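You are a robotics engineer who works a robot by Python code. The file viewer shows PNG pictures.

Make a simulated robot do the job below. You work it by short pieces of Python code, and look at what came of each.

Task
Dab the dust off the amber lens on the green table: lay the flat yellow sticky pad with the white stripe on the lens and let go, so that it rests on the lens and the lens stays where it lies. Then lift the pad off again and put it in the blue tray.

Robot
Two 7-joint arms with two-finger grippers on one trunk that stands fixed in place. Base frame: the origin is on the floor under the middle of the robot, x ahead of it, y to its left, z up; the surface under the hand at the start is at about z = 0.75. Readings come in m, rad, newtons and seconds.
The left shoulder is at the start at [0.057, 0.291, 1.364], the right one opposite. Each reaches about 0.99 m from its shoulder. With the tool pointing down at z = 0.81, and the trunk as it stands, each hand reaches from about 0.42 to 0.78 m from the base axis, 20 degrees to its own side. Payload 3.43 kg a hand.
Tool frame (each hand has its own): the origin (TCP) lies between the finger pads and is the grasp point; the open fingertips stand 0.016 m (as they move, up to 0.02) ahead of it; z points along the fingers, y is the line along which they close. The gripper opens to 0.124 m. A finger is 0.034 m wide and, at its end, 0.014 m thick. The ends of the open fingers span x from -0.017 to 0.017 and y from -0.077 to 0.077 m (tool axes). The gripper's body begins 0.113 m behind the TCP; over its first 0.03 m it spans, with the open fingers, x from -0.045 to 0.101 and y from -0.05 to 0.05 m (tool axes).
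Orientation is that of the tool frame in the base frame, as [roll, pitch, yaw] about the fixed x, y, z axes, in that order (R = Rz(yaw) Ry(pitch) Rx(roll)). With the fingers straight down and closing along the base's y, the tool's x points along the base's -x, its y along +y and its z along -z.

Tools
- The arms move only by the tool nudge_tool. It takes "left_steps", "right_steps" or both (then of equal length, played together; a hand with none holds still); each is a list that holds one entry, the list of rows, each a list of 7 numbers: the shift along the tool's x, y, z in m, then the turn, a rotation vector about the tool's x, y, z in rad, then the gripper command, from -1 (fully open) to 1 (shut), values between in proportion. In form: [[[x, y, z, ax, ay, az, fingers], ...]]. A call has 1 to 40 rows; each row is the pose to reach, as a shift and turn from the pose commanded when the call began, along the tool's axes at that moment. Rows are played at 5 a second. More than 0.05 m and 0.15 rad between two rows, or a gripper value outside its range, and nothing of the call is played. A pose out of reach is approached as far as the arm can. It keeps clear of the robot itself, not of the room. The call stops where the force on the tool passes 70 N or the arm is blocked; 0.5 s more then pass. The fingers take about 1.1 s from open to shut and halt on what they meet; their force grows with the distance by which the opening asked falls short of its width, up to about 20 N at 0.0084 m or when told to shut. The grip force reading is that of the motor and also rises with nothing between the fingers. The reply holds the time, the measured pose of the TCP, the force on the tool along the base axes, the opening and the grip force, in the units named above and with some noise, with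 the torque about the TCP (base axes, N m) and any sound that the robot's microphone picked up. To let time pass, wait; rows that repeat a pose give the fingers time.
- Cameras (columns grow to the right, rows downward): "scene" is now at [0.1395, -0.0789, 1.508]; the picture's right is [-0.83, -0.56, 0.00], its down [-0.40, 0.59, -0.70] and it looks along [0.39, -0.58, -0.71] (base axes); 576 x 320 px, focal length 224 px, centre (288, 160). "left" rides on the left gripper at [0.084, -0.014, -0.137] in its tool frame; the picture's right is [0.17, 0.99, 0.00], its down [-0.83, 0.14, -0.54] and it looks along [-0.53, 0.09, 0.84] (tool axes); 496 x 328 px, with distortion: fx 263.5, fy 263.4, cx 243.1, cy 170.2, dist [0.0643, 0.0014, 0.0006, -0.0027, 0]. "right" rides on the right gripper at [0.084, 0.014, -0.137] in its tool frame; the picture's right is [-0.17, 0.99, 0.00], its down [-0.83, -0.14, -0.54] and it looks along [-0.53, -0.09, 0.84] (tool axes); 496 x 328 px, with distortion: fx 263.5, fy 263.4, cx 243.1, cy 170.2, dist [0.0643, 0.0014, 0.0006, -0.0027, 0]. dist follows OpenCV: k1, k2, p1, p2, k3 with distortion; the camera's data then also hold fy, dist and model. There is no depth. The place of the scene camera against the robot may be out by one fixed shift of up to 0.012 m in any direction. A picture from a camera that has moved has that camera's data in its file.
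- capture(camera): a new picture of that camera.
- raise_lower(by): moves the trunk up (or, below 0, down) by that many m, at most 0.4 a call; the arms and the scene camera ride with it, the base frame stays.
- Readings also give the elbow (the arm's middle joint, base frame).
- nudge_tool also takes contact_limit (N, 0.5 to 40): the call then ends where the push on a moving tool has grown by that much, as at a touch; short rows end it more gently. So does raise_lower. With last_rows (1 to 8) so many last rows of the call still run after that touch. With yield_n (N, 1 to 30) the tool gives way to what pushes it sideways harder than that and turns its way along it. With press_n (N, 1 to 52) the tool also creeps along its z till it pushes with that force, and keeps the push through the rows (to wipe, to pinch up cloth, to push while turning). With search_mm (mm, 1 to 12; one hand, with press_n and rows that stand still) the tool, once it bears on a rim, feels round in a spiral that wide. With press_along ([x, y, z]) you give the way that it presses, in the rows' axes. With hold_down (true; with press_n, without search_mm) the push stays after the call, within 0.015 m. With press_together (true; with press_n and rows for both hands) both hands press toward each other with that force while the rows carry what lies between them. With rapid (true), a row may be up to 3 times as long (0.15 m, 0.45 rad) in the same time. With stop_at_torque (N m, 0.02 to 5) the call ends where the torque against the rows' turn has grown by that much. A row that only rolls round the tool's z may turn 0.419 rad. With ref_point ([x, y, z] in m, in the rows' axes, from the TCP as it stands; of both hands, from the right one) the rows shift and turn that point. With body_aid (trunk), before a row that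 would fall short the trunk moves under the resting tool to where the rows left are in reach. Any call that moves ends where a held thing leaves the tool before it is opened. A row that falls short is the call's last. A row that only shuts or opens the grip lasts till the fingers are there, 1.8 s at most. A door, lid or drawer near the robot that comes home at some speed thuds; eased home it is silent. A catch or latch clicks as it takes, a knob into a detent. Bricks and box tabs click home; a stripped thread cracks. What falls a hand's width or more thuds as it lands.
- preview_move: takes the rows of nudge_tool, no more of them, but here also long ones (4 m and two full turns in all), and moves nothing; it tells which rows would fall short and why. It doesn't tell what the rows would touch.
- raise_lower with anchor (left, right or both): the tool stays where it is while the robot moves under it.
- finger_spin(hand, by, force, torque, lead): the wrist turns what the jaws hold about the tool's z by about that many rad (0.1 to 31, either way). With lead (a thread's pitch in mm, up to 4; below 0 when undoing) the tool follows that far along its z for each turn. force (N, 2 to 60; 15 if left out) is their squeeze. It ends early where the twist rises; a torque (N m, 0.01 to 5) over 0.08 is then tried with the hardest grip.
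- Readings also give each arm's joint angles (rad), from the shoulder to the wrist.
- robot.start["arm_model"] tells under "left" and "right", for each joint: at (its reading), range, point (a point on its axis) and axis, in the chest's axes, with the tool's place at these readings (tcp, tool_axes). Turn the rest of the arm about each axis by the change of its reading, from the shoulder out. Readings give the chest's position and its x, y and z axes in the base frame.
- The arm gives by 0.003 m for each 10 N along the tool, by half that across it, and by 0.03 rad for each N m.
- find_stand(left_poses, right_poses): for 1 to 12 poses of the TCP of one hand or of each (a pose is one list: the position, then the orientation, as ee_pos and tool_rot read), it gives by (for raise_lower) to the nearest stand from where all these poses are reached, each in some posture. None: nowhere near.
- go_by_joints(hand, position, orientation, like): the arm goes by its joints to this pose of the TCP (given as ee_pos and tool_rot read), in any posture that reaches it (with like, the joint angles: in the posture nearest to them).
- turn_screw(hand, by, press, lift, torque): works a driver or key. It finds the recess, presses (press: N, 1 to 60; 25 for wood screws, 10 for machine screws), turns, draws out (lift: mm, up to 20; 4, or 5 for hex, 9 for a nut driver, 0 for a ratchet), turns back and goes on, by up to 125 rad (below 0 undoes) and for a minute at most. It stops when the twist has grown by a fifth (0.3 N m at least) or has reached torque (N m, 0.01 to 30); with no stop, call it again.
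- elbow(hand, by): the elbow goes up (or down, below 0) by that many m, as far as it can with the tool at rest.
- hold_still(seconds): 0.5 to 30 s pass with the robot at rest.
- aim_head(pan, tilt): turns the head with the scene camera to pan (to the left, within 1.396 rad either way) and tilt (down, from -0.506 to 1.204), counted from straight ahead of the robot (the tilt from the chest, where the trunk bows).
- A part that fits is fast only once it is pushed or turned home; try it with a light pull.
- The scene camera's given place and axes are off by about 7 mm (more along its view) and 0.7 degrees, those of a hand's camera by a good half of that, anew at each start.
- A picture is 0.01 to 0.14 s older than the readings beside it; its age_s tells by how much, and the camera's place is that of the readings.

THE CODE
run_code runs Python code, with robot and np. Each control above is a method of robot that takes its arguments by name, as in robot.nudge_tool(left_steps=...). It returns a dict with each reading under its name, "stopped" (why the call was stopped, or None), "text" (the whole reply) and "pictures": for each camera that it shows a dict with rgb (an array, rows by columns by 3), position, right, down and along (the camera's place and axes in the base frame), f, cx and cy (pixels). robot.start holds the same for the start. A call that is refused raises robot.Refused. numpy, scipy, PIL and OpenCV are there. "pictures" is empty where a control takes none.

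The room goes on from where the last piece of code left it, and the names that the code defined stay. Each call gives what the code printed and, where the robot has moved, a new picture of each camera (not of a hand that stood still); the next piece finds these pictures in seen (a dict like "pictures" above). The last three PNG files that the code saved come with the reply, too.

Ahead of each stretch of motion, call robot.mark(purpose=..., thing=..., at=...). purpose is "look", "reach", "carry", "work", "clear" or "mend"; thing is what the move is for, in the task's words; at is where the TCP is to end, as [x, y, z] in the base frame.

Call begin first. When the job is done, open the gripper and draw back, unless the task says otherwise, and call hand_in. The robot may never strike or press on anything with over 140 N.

Request:
begin()

```text
The code runs in /workdir/runs/start0.
time_s: 0.0
left_ee_pos: [0.3522, -0.0406, 1.0656]
left_tool_rot: [-3.141, 0.0, -3.141]
left_contact_force: [-0.8, -0.3, 0.7]
left_torque: [-0.01, -0.02, 0.0]
left_grip_width: 0.124
left_finger_force: 0.1
left_joint angles: [2.082, -0.093, -1.621, 1.934, -1.459, 0.113, -2.684]
left_elbow: [0.4333, 0.2237, 1.4165]
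right_ee_pos: [0.3191, -0.4016, 1.0418]
right_tool_rot: [3.141, -0.001, 3.141]
right_contact_force: [0.1, 0.2, -0.9]
right_torque: [-0.01, -0.04, -0.03]
right_grip_width: 0.124
right_finger_force: 0.1
right_joint angles: [-0.314, 2.119, 0.403, 2.508, -1.03, -0.017, 2.794]
right_elbow: [0.2124, -0.6133, 1.5091]
trunk travel left (down, up): [-0.514, 0.077]
chest position: [0.0386, -0.0001, 1.3712]
chest axes: [[0.9337, 0.0, -0.358], [0.0, 1.0, 0.0], [0.358, 0.0, 0.9337]]
head pan, tilt: [-0.979, 0.794]
at 0 s; pictures: scene, right, left
```

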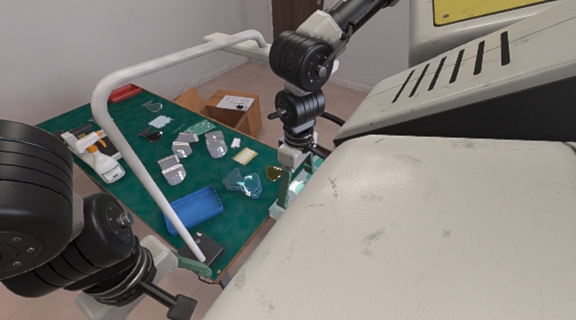

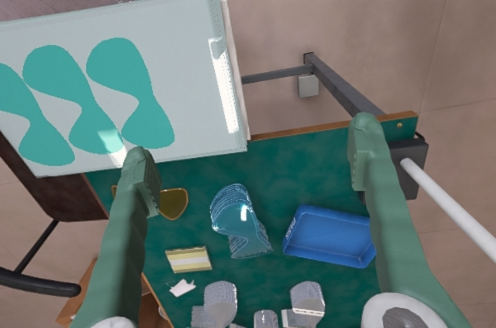

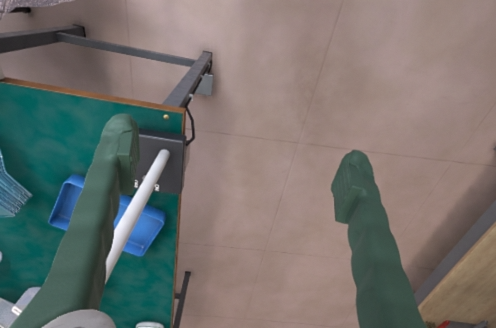

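```python
from PIL import Image
import cv2, os
S=robot.start
print(S.keys())
for k,p in S['pictures'].items():
    print(k,{a:(b if a!='rgb' else b.shape) for a,b in p.items()})
def save(p,name,box=None,s=3):
    im=Image.fromarray(np.asarray(p['rgb']).astype(np.uint8))
    if box: im=im.crop(box)
    im=im.resize((int(im.width*s),int(im.height*s)),Image.LANCZOS); im.save(name)
save(S['pictures']['scene'],'s.png',(20,40,340,300),4)
save(S['pictures']['right'],'r.png',None,3)
save(S['pictures']['left'],'l.png',None,2)
print(S['arm_model'])
```

```text
dict_keys(['stopped', 'text', 'time_s', 'left_ee_pos', 'left_tool_rot', 'left_contact_force', 'left_torque', 'left_grip_width', 'left_finger_force', 'left_joint angles', 'left_elbow', 'right_ee_pos', 'right_tool_rot', 'right_contact_force', 'right_torque', 'right_grip_width', 'right_finger_force', 'right_joint angles', 'right_elbow', 'trunk travel left (down, up)', 'chest position', 'chest axes', 'head pan, tilt', 'pictures', 'arm_model'])
scene {'position': array([ 0.1395, -0.0789,  1.508 ]), 'right': array([-0.8301, -0.5575,  0.    ]), 'down': array([-0.3974,  0.5917, -0.7014]), 'along': array([ 0.3911, -0.5823, -0.7127]), 'f': 223.7, 'cx': 288.0, 'cy': 160.0, 'age_s': 0.021, 'rgb': (320, 576, 3)}
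right {'position': array([ 0.2367, -0.3855,  1.1796]), 'right': array([0.1657, 0.9862, 0.0015]), 'down': array([ 0.8303, -0.1404,  0.5393]), 'along': array([ 0.5321, -0.0881, -0.8421]), 'f': 263.5, 'cx': 243.1, 'cy': 170.2, 'fy': 263.4, 'dist': array([ 0.0643,  0.0014,  0.0006, -0.0027,  0.    ]), 'model': 'radial', 'age_s': 0.02, 'rgb': (328, 496, 3)}
left {'position': array([ 0.2697, -0.0546,  1.2035]), 'right': array([-0.1661,  0.9861,  0.    ]), 'down': array([0.8309, 0.14  , 0.5384]), 'along': array([ 0.531 ,  0.0895, -0.8427]), 'f': 263.5, 'cx': 243.1, 'cy': 170.2, 'fy': 263.4, 'dist': array([ 0.0643,  0.0014,  0.0006, -0.0027,  0.    ]), 'model': 'radial', 'age_s': 0.04, 'rgb': (328, 496, 3)}
{'left': {'at': [2.08183, -0.09215, -1.62106, 1.93295, -1.45997, 0.11257, -2.68449], 'range': [[-1.15192, 2.96706], [-0.40143, 2.56563], [-2.56563, 2.56563], [0.03491, 2.51327], [-1.46608, 1.46608], [-2.00713, 2.00713], [-3.00197, 3.00197]], 'point': [[0.02, 0.216, 0.0], [0.02, 0.291, 0.0], [0.1203, 0.2804, 0.0562], [0.3524, 0.2236, 0.1846], [0.279, -0.0372, 0.1279], [0.3151, -0.0411, 0.0563], [0.3348, -0.0411, 0.005]], 'axis': [[0.0, -1.0, 0.0], [-0.4891, 0.0, 0.8722], [-0.8685, 0.092, -0.487], [0.4925, 0.0501, -0.8689], [-0.7925, 0.4384, -0.424], [0.412, 0.8974, 0.1579], [-0.3578, -0.0001, 0.9338]], 'slides': [False, False, False, False, False, False, False], 'tcp': [0.4028, -0.0411, -0.1725], 'tool_axes': [[-0.9338, -0.0001, -0.3578], [-0.0001, 1.0, 0.0], [0.3578, 0.0001, -0.9338]]}, 'right': {'at': [-0.31433, 2.119, 0.40369, 2.50839, -1.02992, -0.01693, 2.7948], 'range': [[-1.15192, 2.96706], [-0.40143, 2.56563], [-2.56563, 2.56563], [0.03491, 2.51327], [-1.46608, 1.46608], [-2.00713, 2.00713], [-3.00197, 3.00197]], 'point': [[0.02, -0.2161, 0.0], [0.02, -0.291, 0.0], [0.0386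, -0.3895, 0.0572], [0.1134, -0.6128, 0.1918], [0.2652, -0.4013, 0.0979], [0.2928, -0.4008, 0.0225], [0.3125, -0.4008, -0.0288]], 'axis': [[0.0, -1.0, 0.0], [-0.951, 0.0, 0.3091], [0.1611, -0.8535, 0.4956], [-0.1309, 0.4792, 0.8679], [0.8839, -0.34, 0.3211], [0.3175, 0.9404, 0.1219], [0.3584, 0.0, -0.9336]], 'slides': [False, False, False, False, False, False, False], 'tcp': [0.3806, -0.4008, -0.2062], 'tool_axes': [[-0.9336, 0.0001, -0.3584], [0.0001, 1.0, 0.0001], [0.3584, 0.0, -0.9336]]}}
at 0 s; pictures: s.png, r.png, l.png
```

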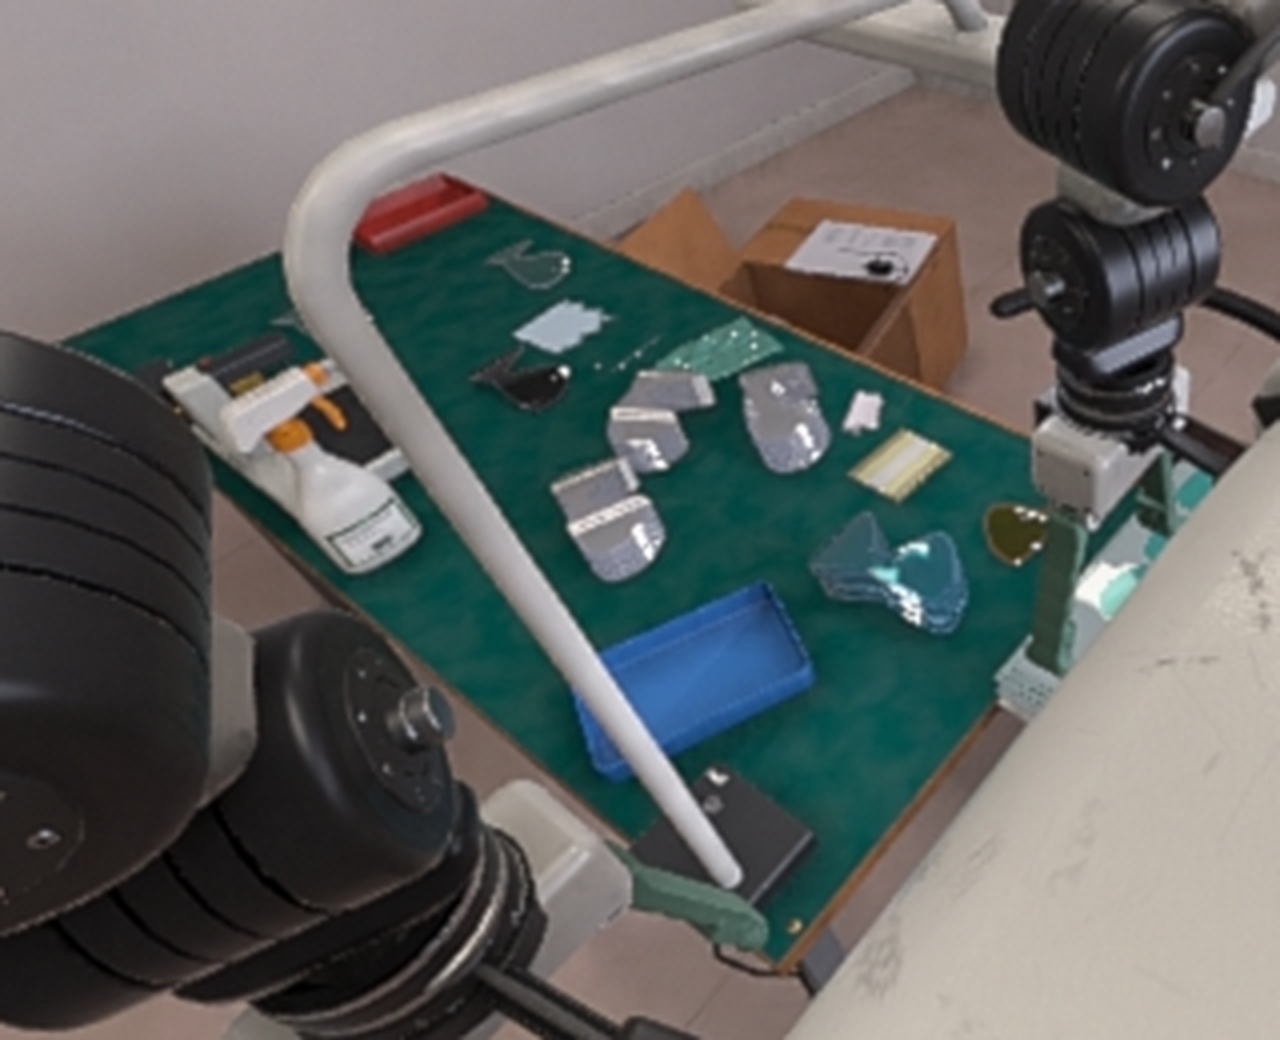

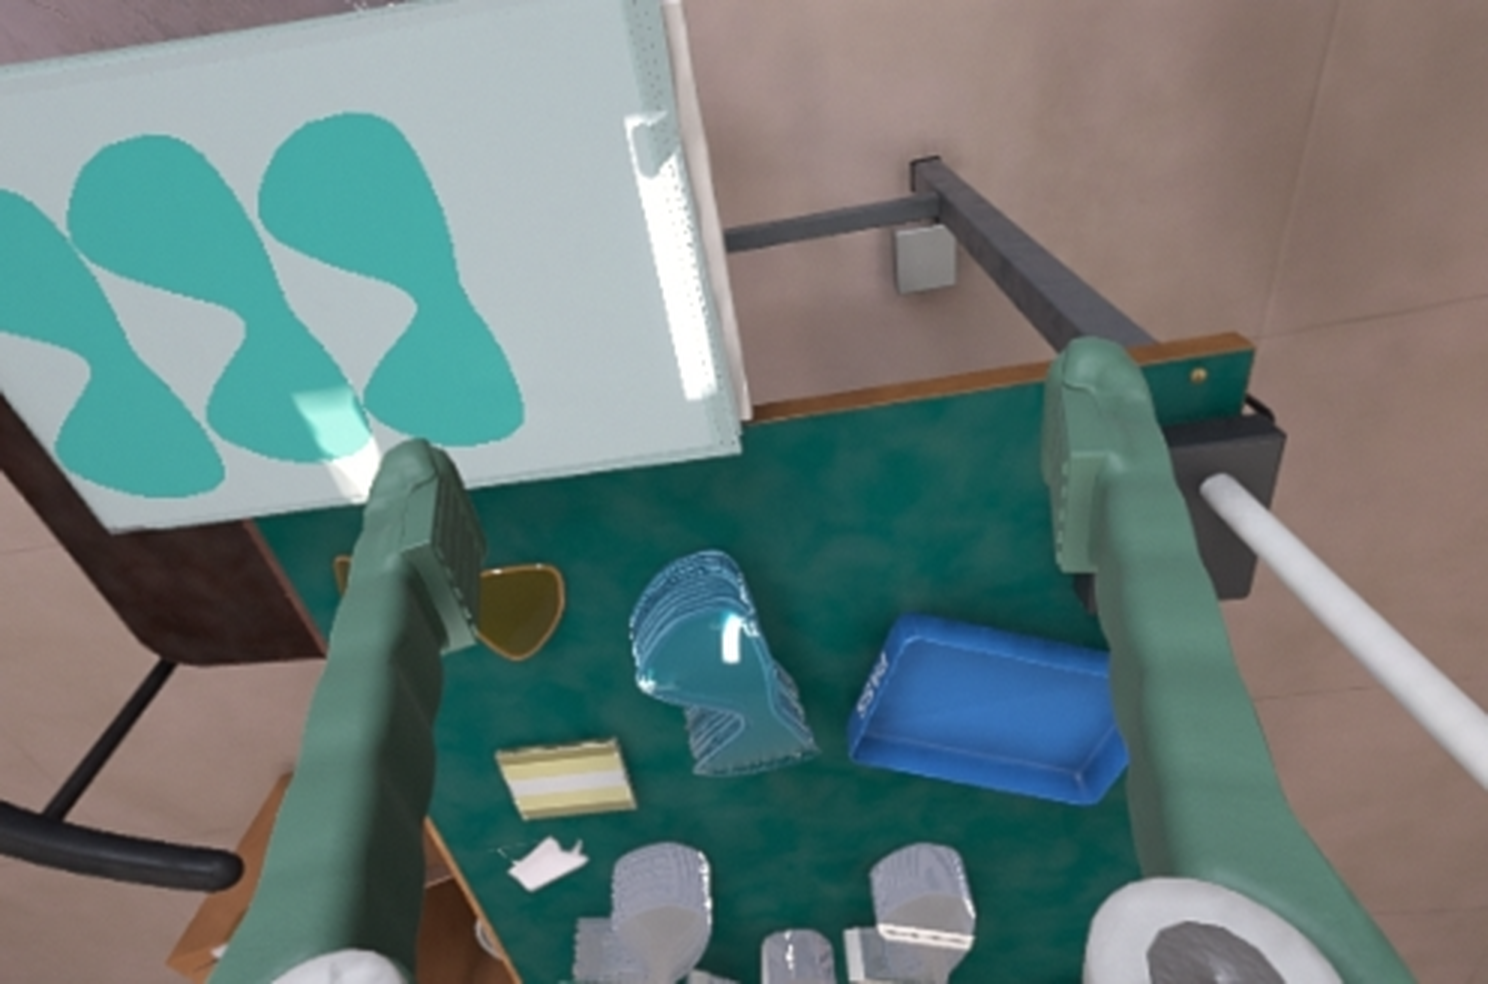

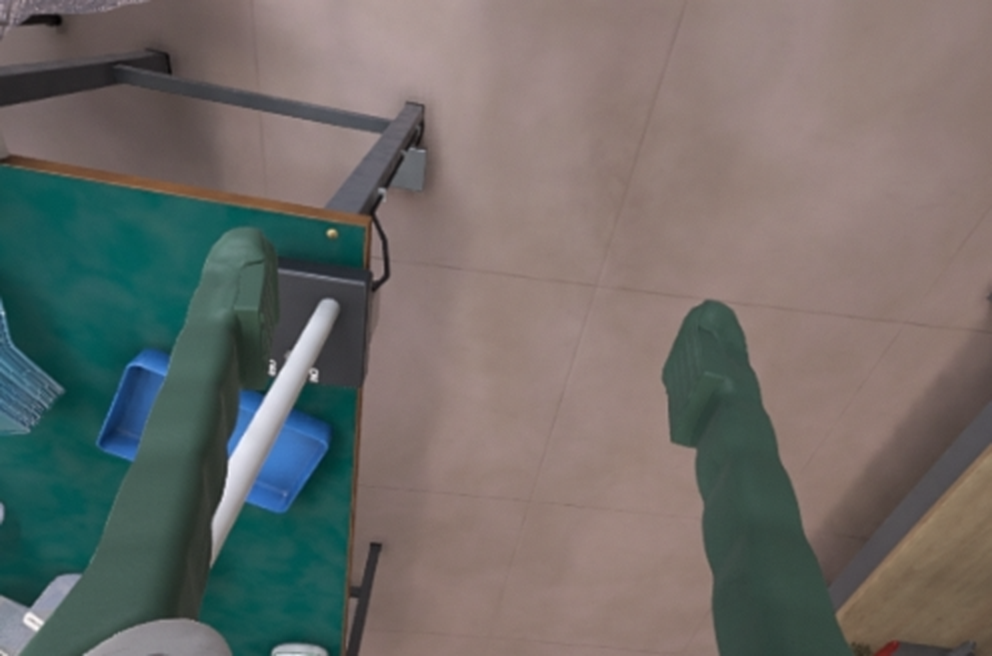

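```python
from scipy.spatial.transform import Rotation as Rot
def ray(p,u,v):
    if 'dist' in p:
        K=np.array([[p['f'],0,p['cx']],[0,p['fy'],p['cy']],[0,0,1]])
        x,y=cv2.undistortPoints(np.array([[[u,v]]],float),K,np.array(p['dist'],float))[0,0]
    else: x,y=(u-p['cx'])/p['f'],(v-p['cy'])/p['f']
    d=x*np.array(p['right'])+y*np.array(p['down'])+np.array(p['along'])
    return np.array(p['position']),d/np.linalg.norm(d)
def onz(p,u,v,z):
    o,d=ray(p,u,v); return o+d*(z-o[2])/d[2]
def proj(p,X):
    X=np.atleast_2d(X)-np.array(p['position'])
    c=np.stack([X@p['right'],X@p['down'],X@p['along']],1)
    x=c[:,0]/c[:,2];y=c[:,1]/c[:,2]
    if 'dist' in p:
        k1,k2,p1,p2,k3=p['dist'];r2=x*x+y*y;f=1+k1*r2+k2*r2*r2+k3*r2**3
        x,y=x*f+2*p1*x*y+p2*(r2+2*x*x),y*f+p1*(r2+2*y*y)+2*p2*x*y
    return np.stack([x*p['f']+p['cx'],y*p.get('fy',p['f'])+p['cy']],1)
def tri(*obs):
    A=np.zeros((3,3));b=np.zeros(3);R=[]
    for p,u,v in obs:
        o,d=ray(p,u,v);M=np.eye(3)-np.outer(d,d);A+=M;b+=M@o;R.append((o,M))
    X=np.linalg.solve(A,b)
    return X.round(4),[round(float(np.linalg.norm(M@(X-o))),4) for o,M in R]
sc,rc,lc=[S['pictures'][k] for k in('scene','right','left')]
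def s4(x,y): return (sc,20+(x+.5)/4-.5,40+(y+.5)/4-.5)
def r3(x,y): return (rc,(x+.5)/3-.5,(y+.5)/3-.5)
def l2(x,y): return (lc,(x+.5)/2-.5,(y+.5)/2-.5)
print('screw',tri(s4(796,926),r3(1199,375),l2(332,233)), tri(r3(1199,375),l2(332,233)))
print('lamp foot',tri(s4(732,880),r3(1213,487),l2(330,303)))
print('pad c',tri(s4(900,465),r3(566,783)))
print('pad corners',tri(s4(905,429),r3(523,819)),tri(s4(849,472),r3(636,808)),tri(s4(897,502),r3(616,738)),tri(s4(951,456),r3(496,752)))
print('paper',tri(s4(864,411),r3(545,863)))
print('lens lobe',tri(s4(1012,533),r3(520,605)))
print('tray',tri(s4(768,582),r3(850,757),l2(97,443)),tri(s4(815,675),r3(905,615),l2(140,350)))
def ortho(p,x0,x1,y0,y1,z,res=0.0005,name=None,grid=0.05):
    xs=np.arange(x1,x0,-res);ys=np.arange(y1,y0,-res)
    X,Y=np.meshgrid(xs,ys,indexing='ij')
    uv=proj(p,np.stack([X.ravel(),Y.ravel(),np.full(X.size,z)],1)).astype(np.float32)
    im=cv2.remap(np.asarray(p['rgb']).astype(np.uint8),uv[:,0].reshape(X.shape),uv[:,1].reshape(X.shape),cv2.INTER_CUBIC)
    if grid:
        for x in np.arange(np.ceil(x0/grid)*grid,x1,grid):
            r=int(round((x1-x)/res)); im[r:r+1,::4]=255; cv2.putText(im,'%.2f'%x,(2,r-2),0,0.4,(255,255,0),1)
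        for y in np.arange(np.ceil(y0/grid)*grid,y1,grid):
            c=int(round((y1-y)/res)); im[::4,c:c+1]=255; cv2.putText(im,'%.2f'%y,(c+2,12),0,0.4,(255,255,0),1)
    if name: Image.fromarray(im).save(name)
    return im
ortho(rc,0.15,0.75,-0.85,-0.1,0.75,0.0007,'o1.png');ortho(sc,0.15,0.75,-0.85,-0.1,0.75,0.0007,'o2.png')
save(rc,'r.png',(100,170,240,310),8)
```

```text
screw (array([ 0.456 , -0.1588,  0.7649]), [0.0011, 0.0022, 0.0027]) (array([ 0.4567, -0.1581,  0.7641]), [0.0024, 0.0024])
lamp foot (array([ 0.5135, -0.1537,  0.7883]), [0.0011, 0.0003, 0.0014])
pad c (array([ 0.7483, -0.607 ,  0.7468]), [0.0003, 0.0003])
pad corners (array([ 0.7799, -0.6528,  0.753 ]), [0.0015, 0.0015]) (array([ 0.7838, -0.5572,  0.7532]), [0.0018, 0.0018]) (array([ 0.7092, -0.5573,  0.7446]), [0.0021, 0.0021]) (array([ 0.7094, -0.6559,  0.7417]), [0.0012, 0.0012])
paper (array([ 0.8584, -0.6592,  0.7404]), [0.0014, 0.0014])
lens lobe (array([ 0.5665, -0.5915,  0.746 ]), [0.0036, 0.0036])
tray (array([ 0.7099, -0.3753,  0.7914]), [0.0016, 0.0039, 0.0042]) (array([ 0.5991, -0.3275,  0.7753]), [0.002, 0.0058, 0.0039])
at 0 s; pictures: o1.png, o2.png, r.png
```

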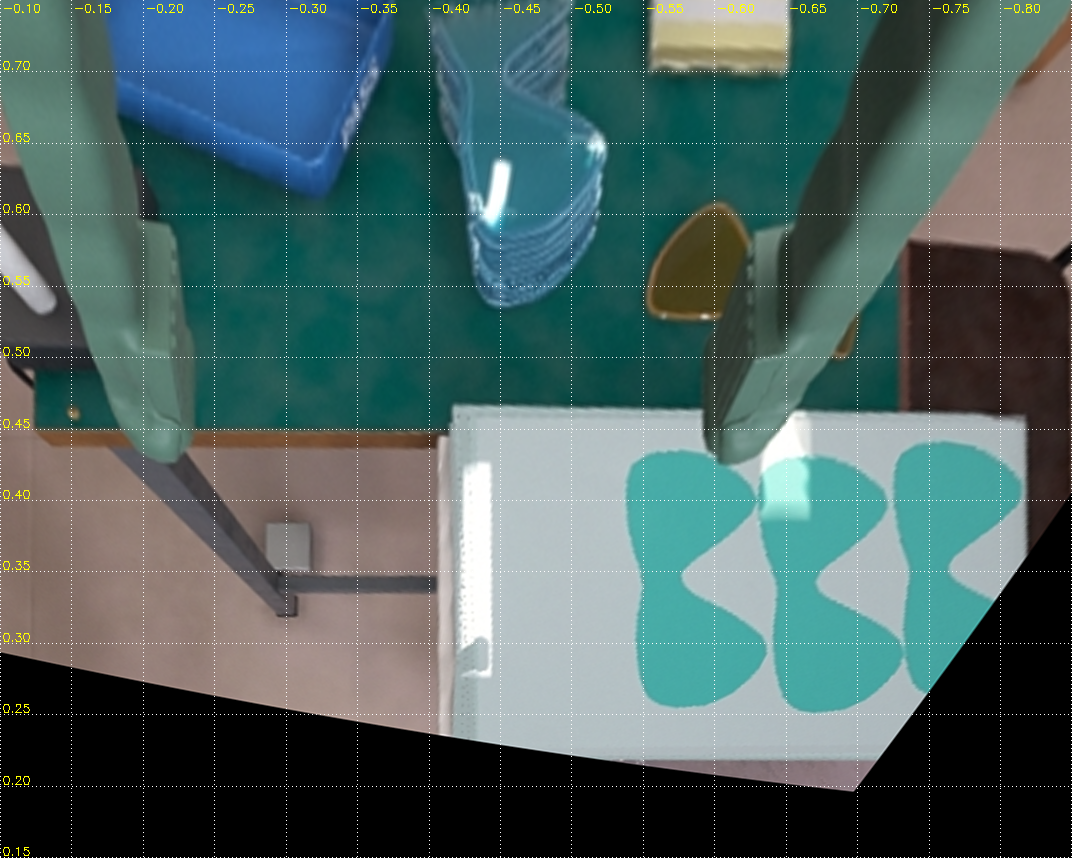

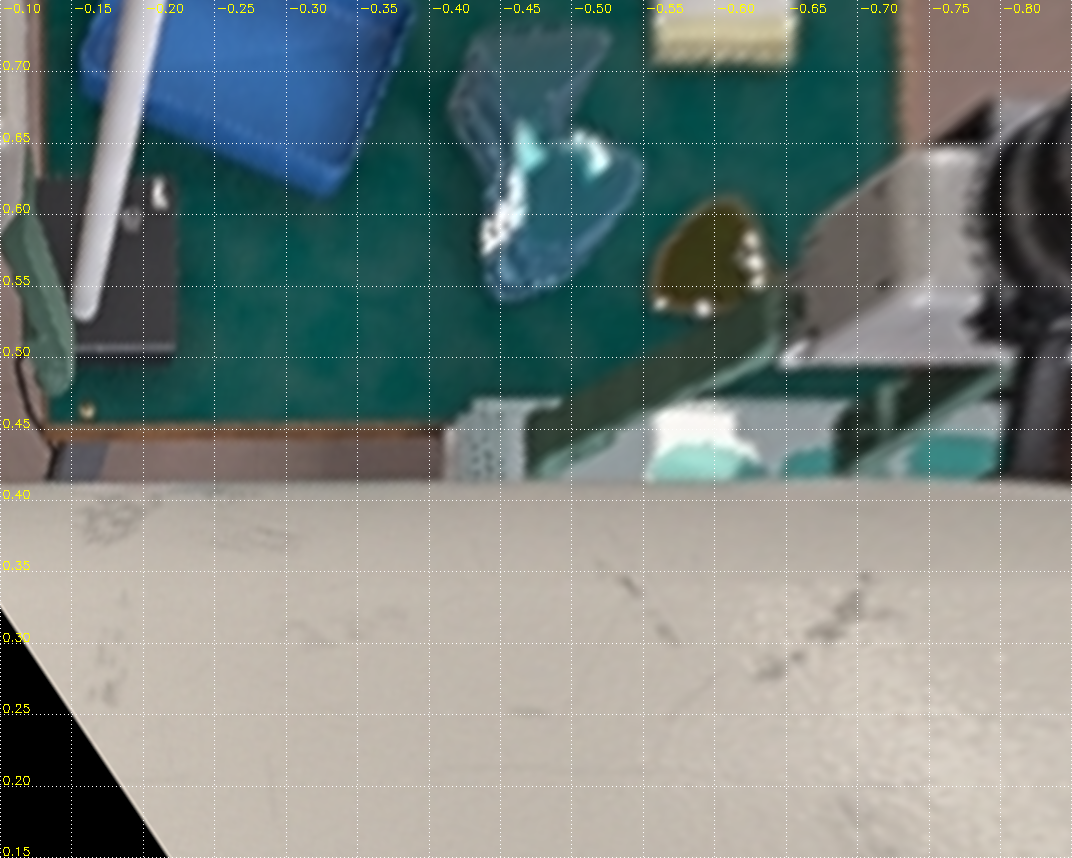

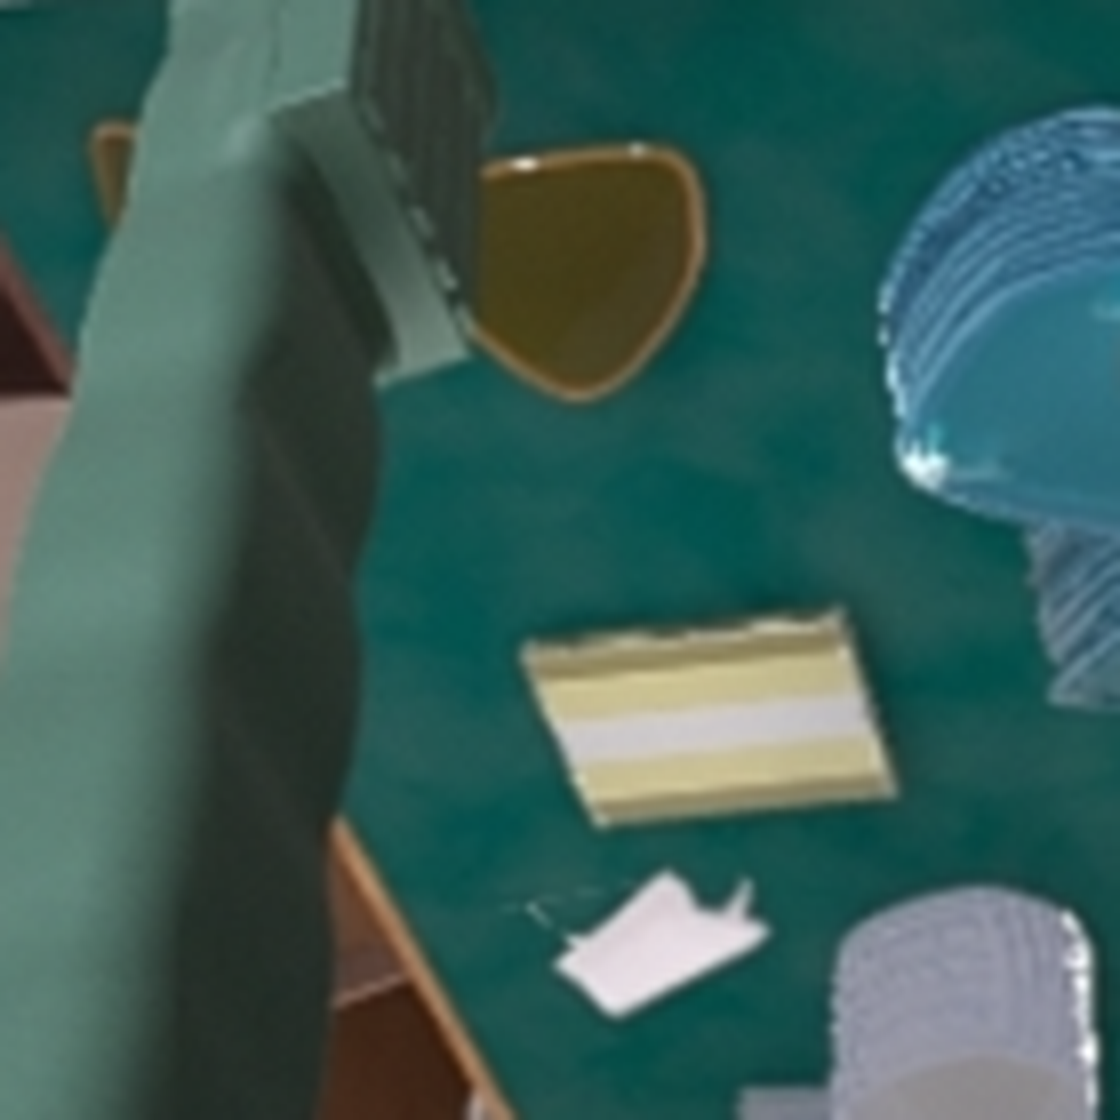

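```python
def plane(a,b):
    o,d1=ray(*a);_,d2=ray(*b);n=np.cross(d1,d2);return o,n/np.linalg.norm(n)
P=[plane(s4(732,880),s4(350,340)),plane(r3(1213,487),r3(1487,752)),plane(l2(330,303),l2(225,510))]
N=np.array([n for o,n in P]);u,s,vt=np.linalg.svd(N);d=vt[-1]*np.sign(vt[-1][2]);print(d,s)
foot=np.array([0.5135,-0.1537,0.7883])
for t in np.arange(0,0.8,0.05):
    X=foot+d*t;print(X.round(3),((proj(sc,X)[0]-[20,40])*4).round())
down=lambda yaw:[np.pi,0,np.pi+yaw]
for yaw in (-np.pi/2,0,np.pi/2):
    r=robot.find_stand(right_poses=[[0.748,-0.607,0.765]+down(yaw),[0.55,-0.62,0.77]+down(yaw),[0.70,-0.26,0.78]+down(yaw-0.35),[0.748,-0.607,0.85]+down(yaw)])
    print(yaw,r['text'])
save(sc,'s.png',(60,0,400,170),4)
ortho(rc,0.4,1.0,-0.85,-0.1,0.75,0.0007,'o1.png');ortho(sc,0.4,1.0,-0.85,-0.1,0.75,0.0007,'o2.png')
```

```text
[0.01187888 0.00279134 0.99992555] [1.55740301 0.75792065 0.00722111]
[ 0.514 -0.154  0.788] [730. 877.]
[ 0.514 -0.154  0.838] [711. 851.]
[ 0.515 -0.153  0.888] [690. 822.]
[ 0.515 -0.153  0.938] [666. 789.]
[ 0.516 -0.153  0.988] [640. 753.]
[ 0.516 -0.153  1.038] [609. 711.]
[ 0.517 -0.153  1.088] [575. 664.]
[ 0.518 -0.153  1.138] [535. 609.]
[ 0.518 -0.153  1.188] [488. 544.]
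[ 0.519 -0.152  1.238] [433. 468.]
[ 0.519 -0.152  1.288] [366. 376.]
[ 0.52  -0.152  1.338] [284. 264.]
[ 0.521 -0.152  1.388] [182. 122.]
[ 0.521 -0.152  1.438] [ 49. -61.]
[ 0.522 -0.152  1.488] [-130. -307.]
[ 0.522 -0.152  1.538] [-383. -655.]
-1.5707963267948966 by: -0.3
0 by: None
1.5707963267948966 by: None
at 0 s; pictures: scene, s.png, o1.png, o2.png
```

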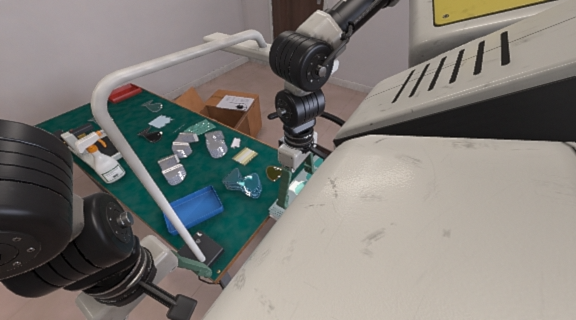

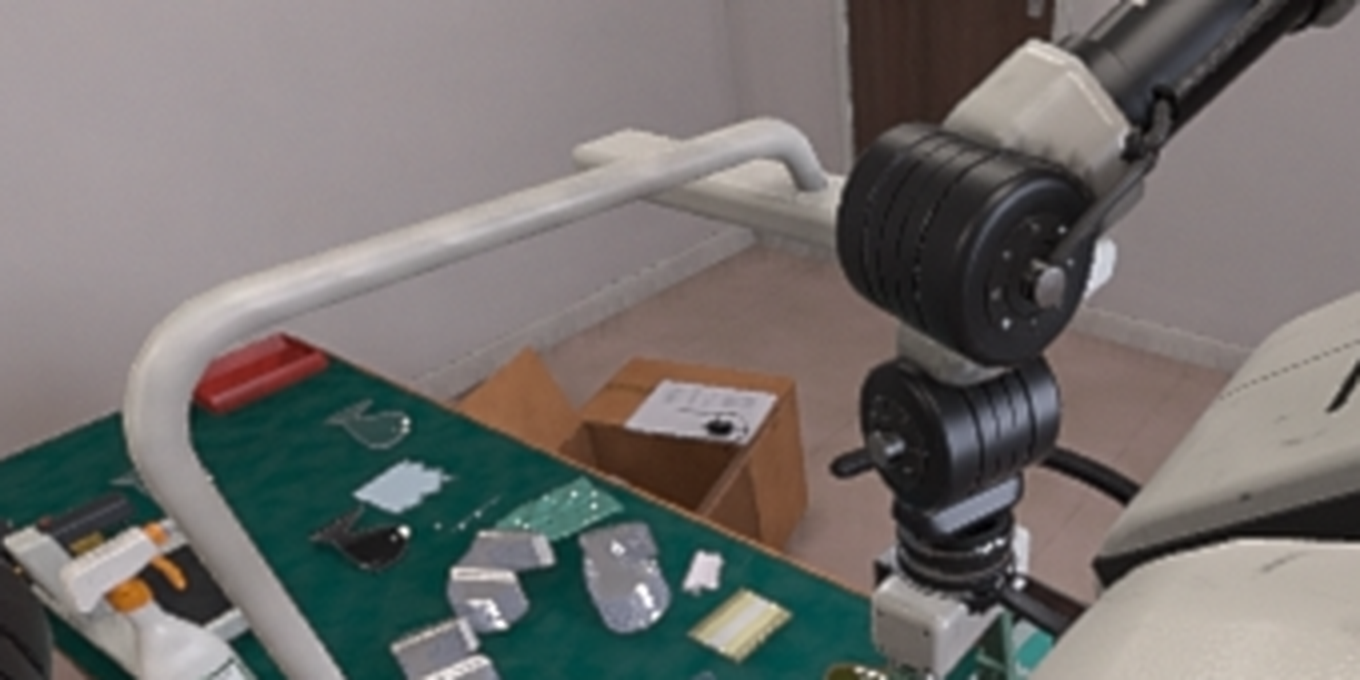

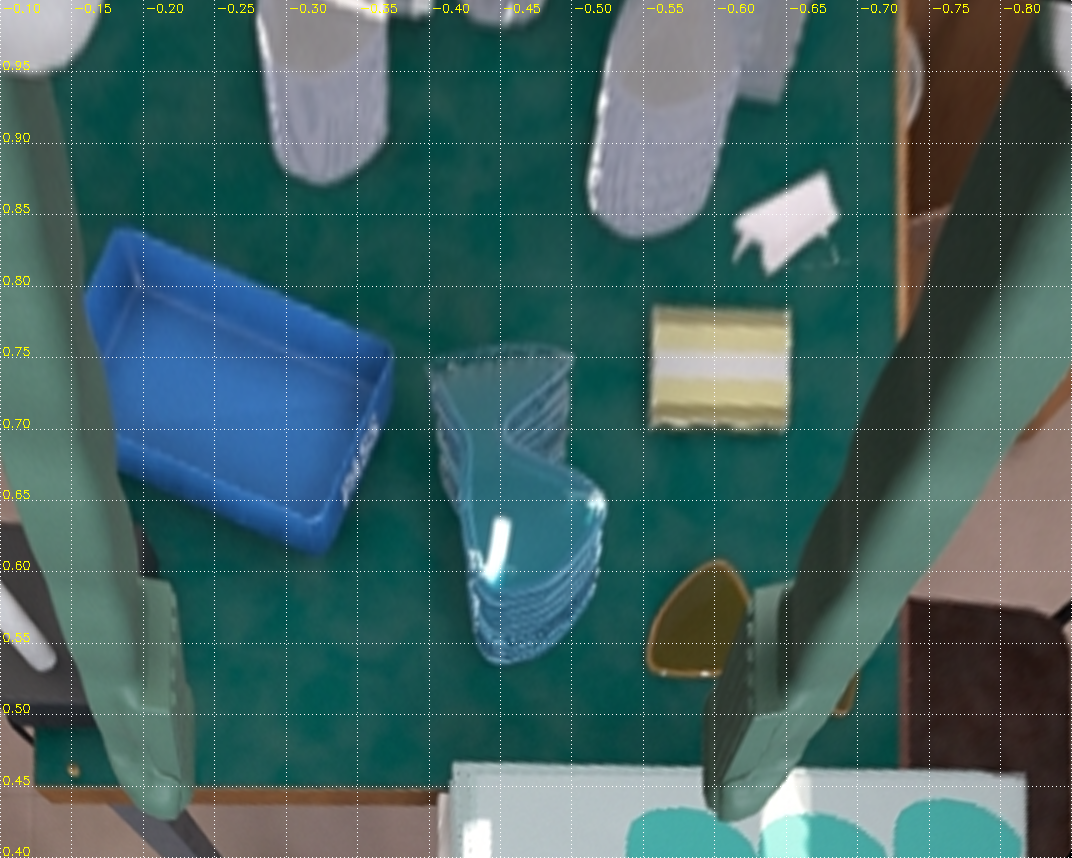

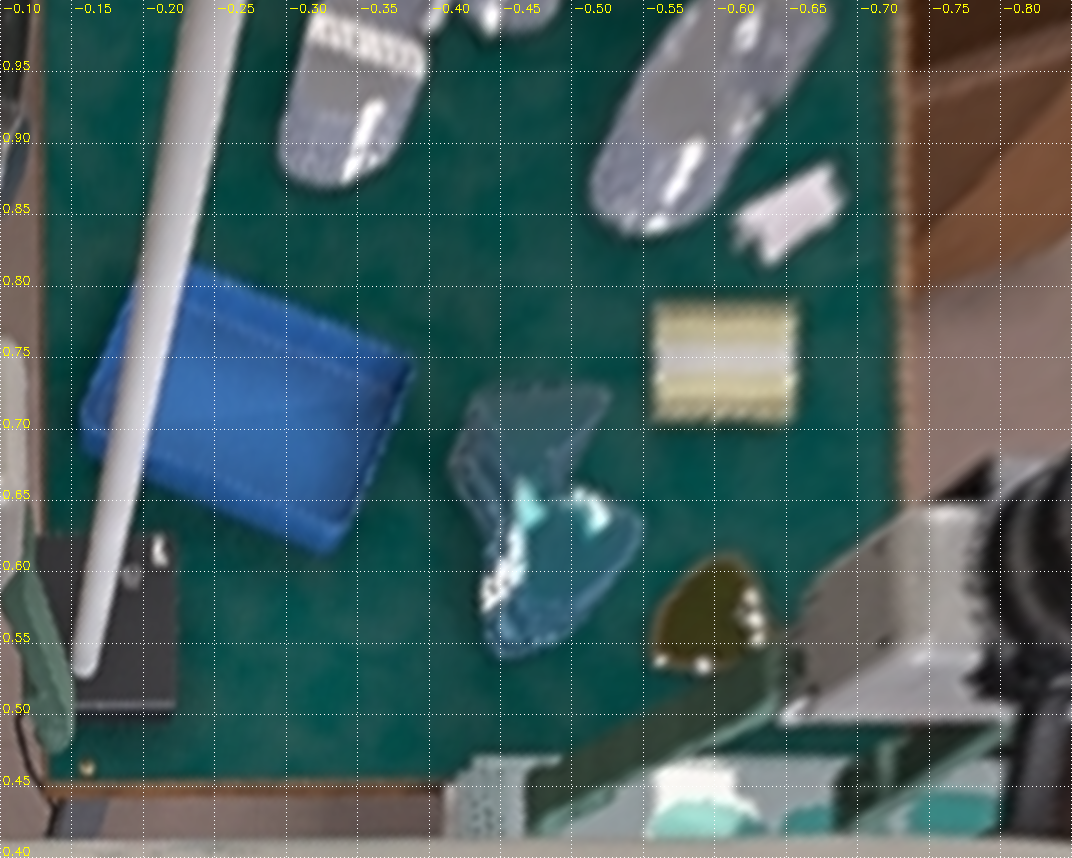

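```python
def sb(x,y): return (sc,60+(x+.5)/4-.5,(y+.5)/4-.5)
def onx(a,x):
    o,d=ray(*a); return (o+d*(x-o[0])/d[0]).round(3)
for q in [(160,420),(200,330),(260,295),(450,232),(700,155),(760,133),(795,150),(815,187)]:
    print(q,onx(sb(*q),0.518), onz(*sb(*q),1.365).round(3))
for z in (1.28,1.30,1.32,1.34):
    print(z,[onz(*sb(*q),z).round(3) for q in [(815,187),(575,150),(630,130),(835,225),(840,178),(1110,245),(1090,295)]])
r=robot.preview_move(right_steps=[[[-0.3,-0.2,0.15,0,0,1.57,-1]]]);print(r['text'])
```

```text
(160, 420) [ 0.518 -0.161  1.336] [ 0.455 -0.148  1.365]
(200, 330) [ 0.518 -0.188  1.359] [ 0.503 -0.184  1.365]
(260, 295) [ 0.518 -0.212  1.363] [ 0.513 -0.21   1.365]
(450, 232) [ 0.518 -0.292  1.36 ] [ 0.506 -0.285  1.365]
(700, 155) [ 0.518 -0.441  1.352] [ 0.487 -0.412  1.365]
(760, 133) [ 0.518 -0.489  1.351] [ 0.485 -0.454  1.365]
(795, 150) [ 0.518 -0.517  1.336] [ 0.454 -0.443  1.365]
(815, 187) [ 0.518 -0.533  1.311] [ 0.414 -0.408  1.365]
1.28 [array([ 0.577, -0.604,  1.28 ]), array([ 0.782, -0.564,  1.28 ]), array([ 0.784, -0.623,  1.28 ]), array([ 0.523, -0.556,  1.28 ]), array([ 0.574, -0.629,  1.28 ]), array([ 0.358, -0.627,  1.28 ]), array([ 0.337, -0.555,  1.28 ])]
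1.3 [array([ 0.539, -0.558,  1.3  ]), array([ 0.726, -0.521,  1.3  ]), array([ 0.727, -0.575,  1.3  ]), array([ 0.489, -0.514,  1.3  ]), array([ 0.535, -0.581,  1.3  ]), array([ 0.339, -0.579,  1.3  ]), array([ 0.319, -0.513,  1.3  ])]
1.32 [array([ 0.5  , -0.512,  1.32 ]), array([ 0.67 , -0.479,  1.32 ]), array([ 0.671, -0.528,  1.32 ]), array([ 0.455, -0.473,  1.32 ]), array([ 0.497, -0.533,  1.32 ]), array([ 0.32 , -0.531,  1.32 ]), array([ 0.302, -0.472,  1.32 ])]
1.34 [array([ 0.462, -0.466,  1.34 ]), array([ 0.613, -0.436,  1.34 ]), array([ 0.614, -0.48 ,  1.34 ]), array([ 0.422, -0.431,  1.34 ]), array([ 0.459, -0.484,  1.34 ]), array([ 0.3  , -0.483,  1.34 ]), array([ 0.285, -0.43 ,  1.34 ])]
right hand would fall short: row 1 (row 1: joint 1, 7 at its end (1 is at the shoulder); short by 0.16 m and 0.663 rad; another posture of the arm reaches the last pose; with body_aid the robot looks for a place from which the rows are in reach)
at 0 s; pictures: scene
```

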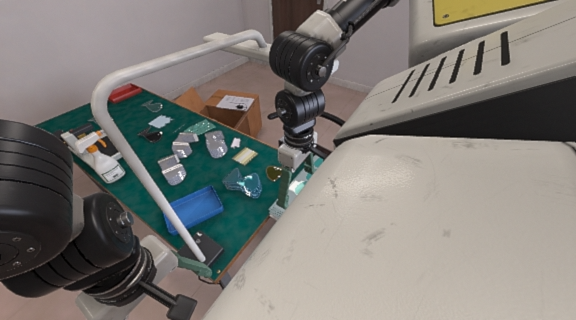

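```python
import time
AM=S['arm_model']
def fk(q,cp,cR,h='right'):
    m=AM[h];R=np.eye(3);t=np.zeros(3);pts=[];axs=[]
    for i in range(7):
        p=R@np.array(m['point'][i])+t;a=R@np.array(m['axis'][i]);a/=np.linalg.norm(a);pts.append(p);axs.append(a)
        Ri=Rot.from_rotvec(a*(q[i]-m['at'][i])).as_matrix()
        R=Ri@R;t=Ri@(t-p)+p
    pts.append(R@np.array(m['tcp'])+t)
    return np.array(pts)@cR.T+cp, cR@R@np.array(m['tool_axes']).T, np.array(axs)@cR.T
cp0=np.array(S['chest position']);cR0=np.array(S['chest axes']).T
print(fk(S['right_joint angles'],cp0,cR0)[:2])
t=time.time()
for nm,p in (('pad',[0.748,-0.607,0.765]),('padup',[0.748,-0.607,0.85]),('lens',[0.55,-0.62,0.77]),('tray',[0.70,-0.26,0.78])):
    print(nm,[(round(np.degrees(y)),robot.find_stand(right_poses=[p+down(y)])['by']) for y in (-np.pi/2,0,np.pi/2,np.pi)])
print(time.time()-t)
def Rtool(yaw=0,tilt=0):
    # tilt: lean of the fingers about the closing axis, away from the camera side
    return (Rot.from_euler('z',yaw)*Rot.from_euler('y',-tilt)*Rot.from_euler('xyz',[np.pi,0,np.pi]))
for tl in (0.1,0.2,0.35,0.5,0.7):
    print(tl,Rtool(0,tl).as_matrix()[:,2].round(2),robot.find_stand(right_poses=[[0.748,-0.607,0.765]+list(Rtool(0,tl).as_euler('xyz'))])['by'],robot.find_stand(right_poses=[[0.748,-0.607,0.765]+list(Rtool(-np.pi/2,tl).as_euler('xyz'))])['by'])
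```

```text
(array([[ 0.057274  , -0.2162    ,  1.36404   ],
       [ 0.057274  , -0.2911    ,  1.36404   ],
       [ 0.09510299, -0.3896    ,  1.41080133],
       [ 0.21309374, -0.61291062,  1.5097189 ],
       [ 0.32133276, -0.4015196 ,  1.3676289 ],
       [ 0.32010201, -0.40104896,  1.28734706],
       [ 0.32012866, -0.40107089,  1.23239565],
       [ 0.32019806, -0.40114671,  1.04237749]]), array([[-1.00000953e+00, -5.83383836e-05,  3.75763210e-04],
       [-8.76696215e-05,  9.99999950e-01, -3.99039653e-04],
       [-3.75728258e-04, -3.41524559e-04, -1.00000945e+00]]))
pad [(-90, -0.5), (0, -0.5), (90, -0.5), (180, -0.5)]
padup [(-90, -0.3), (0, -0.5), (90, None), (180, -0.4)]
lens [(-90, -0.2), (0, -0.2), (90, -0.2), (180, -0.2)]
tray [(-90, -0.3), (0, -0.3), (90, -0.3), (180, -0.3)]
2.0254926681518555
0.1 [ 0.1  0.  -1. ] -0.5 -0.5
0.2 [ 0.2   0.   -0.98] -0.5 -0.5
0.35 [ 0.34  0.   -0.94] -0.5 -0.3
0.5 [ 0.48  0.   -0.88] -0.4 -0.3
0.7 [ 0.64  0.   -0.76] -0.3 -0.3
at 0 s; pictures: scene
```

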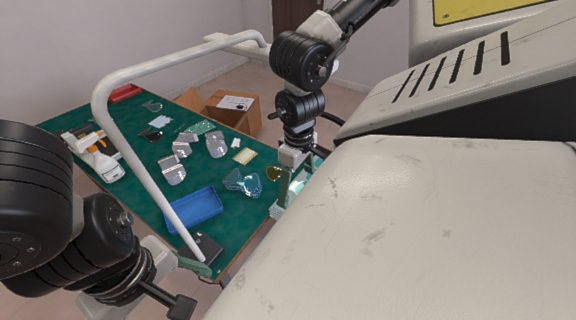

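```python
sh=np.array([0.057,-0.291,1.364])
e=list(Rtool(0,np.pi/2).as_euler('xyz'))
for z in (1.36,1.16,1.0,0.86):
    print(z,[(round(x,2),robot.find_stand(right_poses=[[x,-0.291,z]+e])['by']) for x in np.arange(0.96,1.34,0.02)])
e=list(Rtool(0,0).as_euler('xyz'))
print([(round(z,2),robot.find_stand(right_poses=[[0.15,-0.45,z]+e])['by']) for z in np.arange(0.5,0.0,-0.02)])
```

```text
1.36 [(np.float64(0.96), -0.1), (np.float64(0.98), -0.1), (np.float64(1.0), -0.1), (np.float64(1.02), -0.1), (np.float64(1.04), None), (np.float64(1.06), None), (np.float64(1.08), None), (np.float64(1.1), None), (np.float64(1.12), None), (np.float64(1.14), None), (np.float64(1.16), None), (np.float64(1.18), None), (np.float64(1.2), None), (np.float64(1.22), None), (np.float64(1.24), None), (np.float64(1.26), None), (np.float64(1.28), None), (np.float64(1.3), None), (np.float64(1.32), None), (np.float64(1.34), None)]
1.16 [(np.float64(0.96), -0.3), (np.float64(0.98), -0.3), (np.float64(1.0), -0.3), (np.float64(1.02), -0.3), (np.float64(1.04), -0.3), (np.float64(1.06), -0.4), (np.float64(1.08), None), (np.float64(1.1), None), (np.float64(1.12), None), (np.float64(1.14), None), (np.float64(1.16), None), (np.float64(1.18), None), (np.float64(1.2), None), (np.float64(1.22), None), (np.float64(1.24), None), (np.float64(1.26), None), (np.float64(1.28), None), (np.float64(1.3), None), (np.float64(1.32), None), (np.float64(1.34), None)]
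1.0 [(np.float64(0.96), -0.3), (np.float64(0.98), -0.4), (np.float64(1.0), -0.5), (np.float64(1.02), -0.5), (np.float64(1.04), -0.5), (np.float64(1.06), -0.5), (np.float64(1.08), -0.5), (np.float64(1.1), -0.5), (np.float64(1.12), None), (np.float64(1.14), None), (np.float64(1.16), None), (np.float64(1.18), None), (np.float64(1.2), None), (np.float64(1.22), None), (np.float64(1.24), None), (np.float64(1.26), None), (np.float64(1.28), None), (np.float64(1.3), None), (np.float64(1.32), None), (np.float64(1.34), None)]
0.86 [(np.float64(0.96), -0.4), (np.float64(0.98), -0.4), (np.float64(1.0), -0.5), (np.float64(1.02), -0.5), (np.float64(1.04), -0.5), (np.float64(1.06), -0.5), (np.float64(1.08), -0.5), (np.float64(1.1), -0.5), (np.float64(1.12), -0.5), (np.float64(1.14), None), (np.float64(1.16), None), (np.float64(1.18), None), (np.float64(1.2), None), (np.float64(1.22), None), (np.float64(1.24), None), (np.float64(1.26), None), (np.float64(1.28), None), (np.float64(1.3), None), (np.float64(1.32), None), (np.float64(1.34), None)]
[(np.float64(0.5), -0.1), (np.float64(0.48), -0.1), (np.float64(0.46), -0.1), (np.float64(0.44), -0.1), (np.float64(0.42), -0.2), (np.float64(0.4), -0.2), (np.float64(0.38), -0.2), (np.float64(0.36), -0.2), (np.float64(0.34), -0.3), (np.float64(0.32), -0.3), (np.float64(0.3), -0.3), (np.float64(0.28), -0.3), (np.float64(0.26), -0.3), (np.float64(0.24), -0.3), (np.float64(0.22), -0.4), (np.float64(0.2), -0.4), (np.float64(0.18), -0.4), (np.float64(0.16), -0.4), (np.float64(0.14), -0.4), (np.float64(0.12), -0.5), (np.float64(0.1), -0.5), (np.float64(0.08), -0.5), (np.float64(0.06), -0.5), (np.float64(0.04), -0.5), (np.float64(0.02), -0.5)]
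at 0 s; pictures: scene
```

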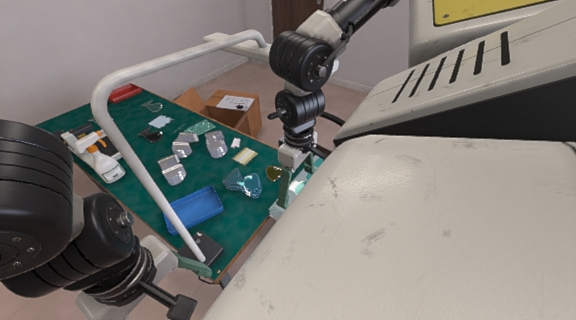

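```python
print('box corner',tri(s4(997,680),r3(740,452)))
print('stack',tri(s4(868,513),r3(697,773)),tri(s4(810,563),r3(815,748)), tri(s4(945,535),r3(645,690)))
def toolR(r,h='right'): return Rot.from_euler('xyz',r[h+'_tool_rot']).as_matrix()
def fingerview(p,r,h,y,res=0.0001):
    xs=np.arange(-0.035,0.035,res);zs=np.arange(-0.05,0.035,res)
    Z,X=np.meshgrid(zs,xs,indexing='ij')
    Pt=np.stack([X.ravel(),np.full(X.size,y),Z.ravel()],1)@toolR(r,h).T+r[h+'_ee_pos']
    uv=proj(p,Pt).astype(np.float32)
    im=cv2.remap(np.asarray(p['rgb']).astype(np.uint8),uv[:,0].reshape(X.shape),uv[:,1].reshape(X.shape),cv2.INTER_CUBIC)
    im=(255*(im/255)**0.7).astype(np.uint8)
    im[::100,::5]=255;im[::5,50::100]=255; im[500,:]=[255,0,0]; im[:,350]=[255,0,0]
    return im
Image.fromarray(np.hstack([fingerview(rc,S,'right',-0.062),fingerview(lc,S,'left',0.062)])).save('f.png')
save(sc,'s.png',(150,130,340,300),6)
a=np.hstack([np.asarray(rc['rgb'])[135:235,105:175],np.asarray(rc['rgb'])[105:205,335:405]])
Image.fromarray(a.astype(np.uint8)).resize((1260,900),Image.LANCZOS).save('r.png')
```

```text
box corner (array([ 0.4504, -0.4153,  0.7825]), [0.0014, 0.0014])
stack (array([ 0.6656, -0.4802,  0.8233]), [0.0012, 0.0012]) (array([ 0.6709, -0.4011,  0.8132]), [0.0045, 0.0045]) (array([ 0.5718, -0.4936,  0.836 ]), [0.001, 0.001])
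at 0 s; pictures: f.png, s.png, r.png
```

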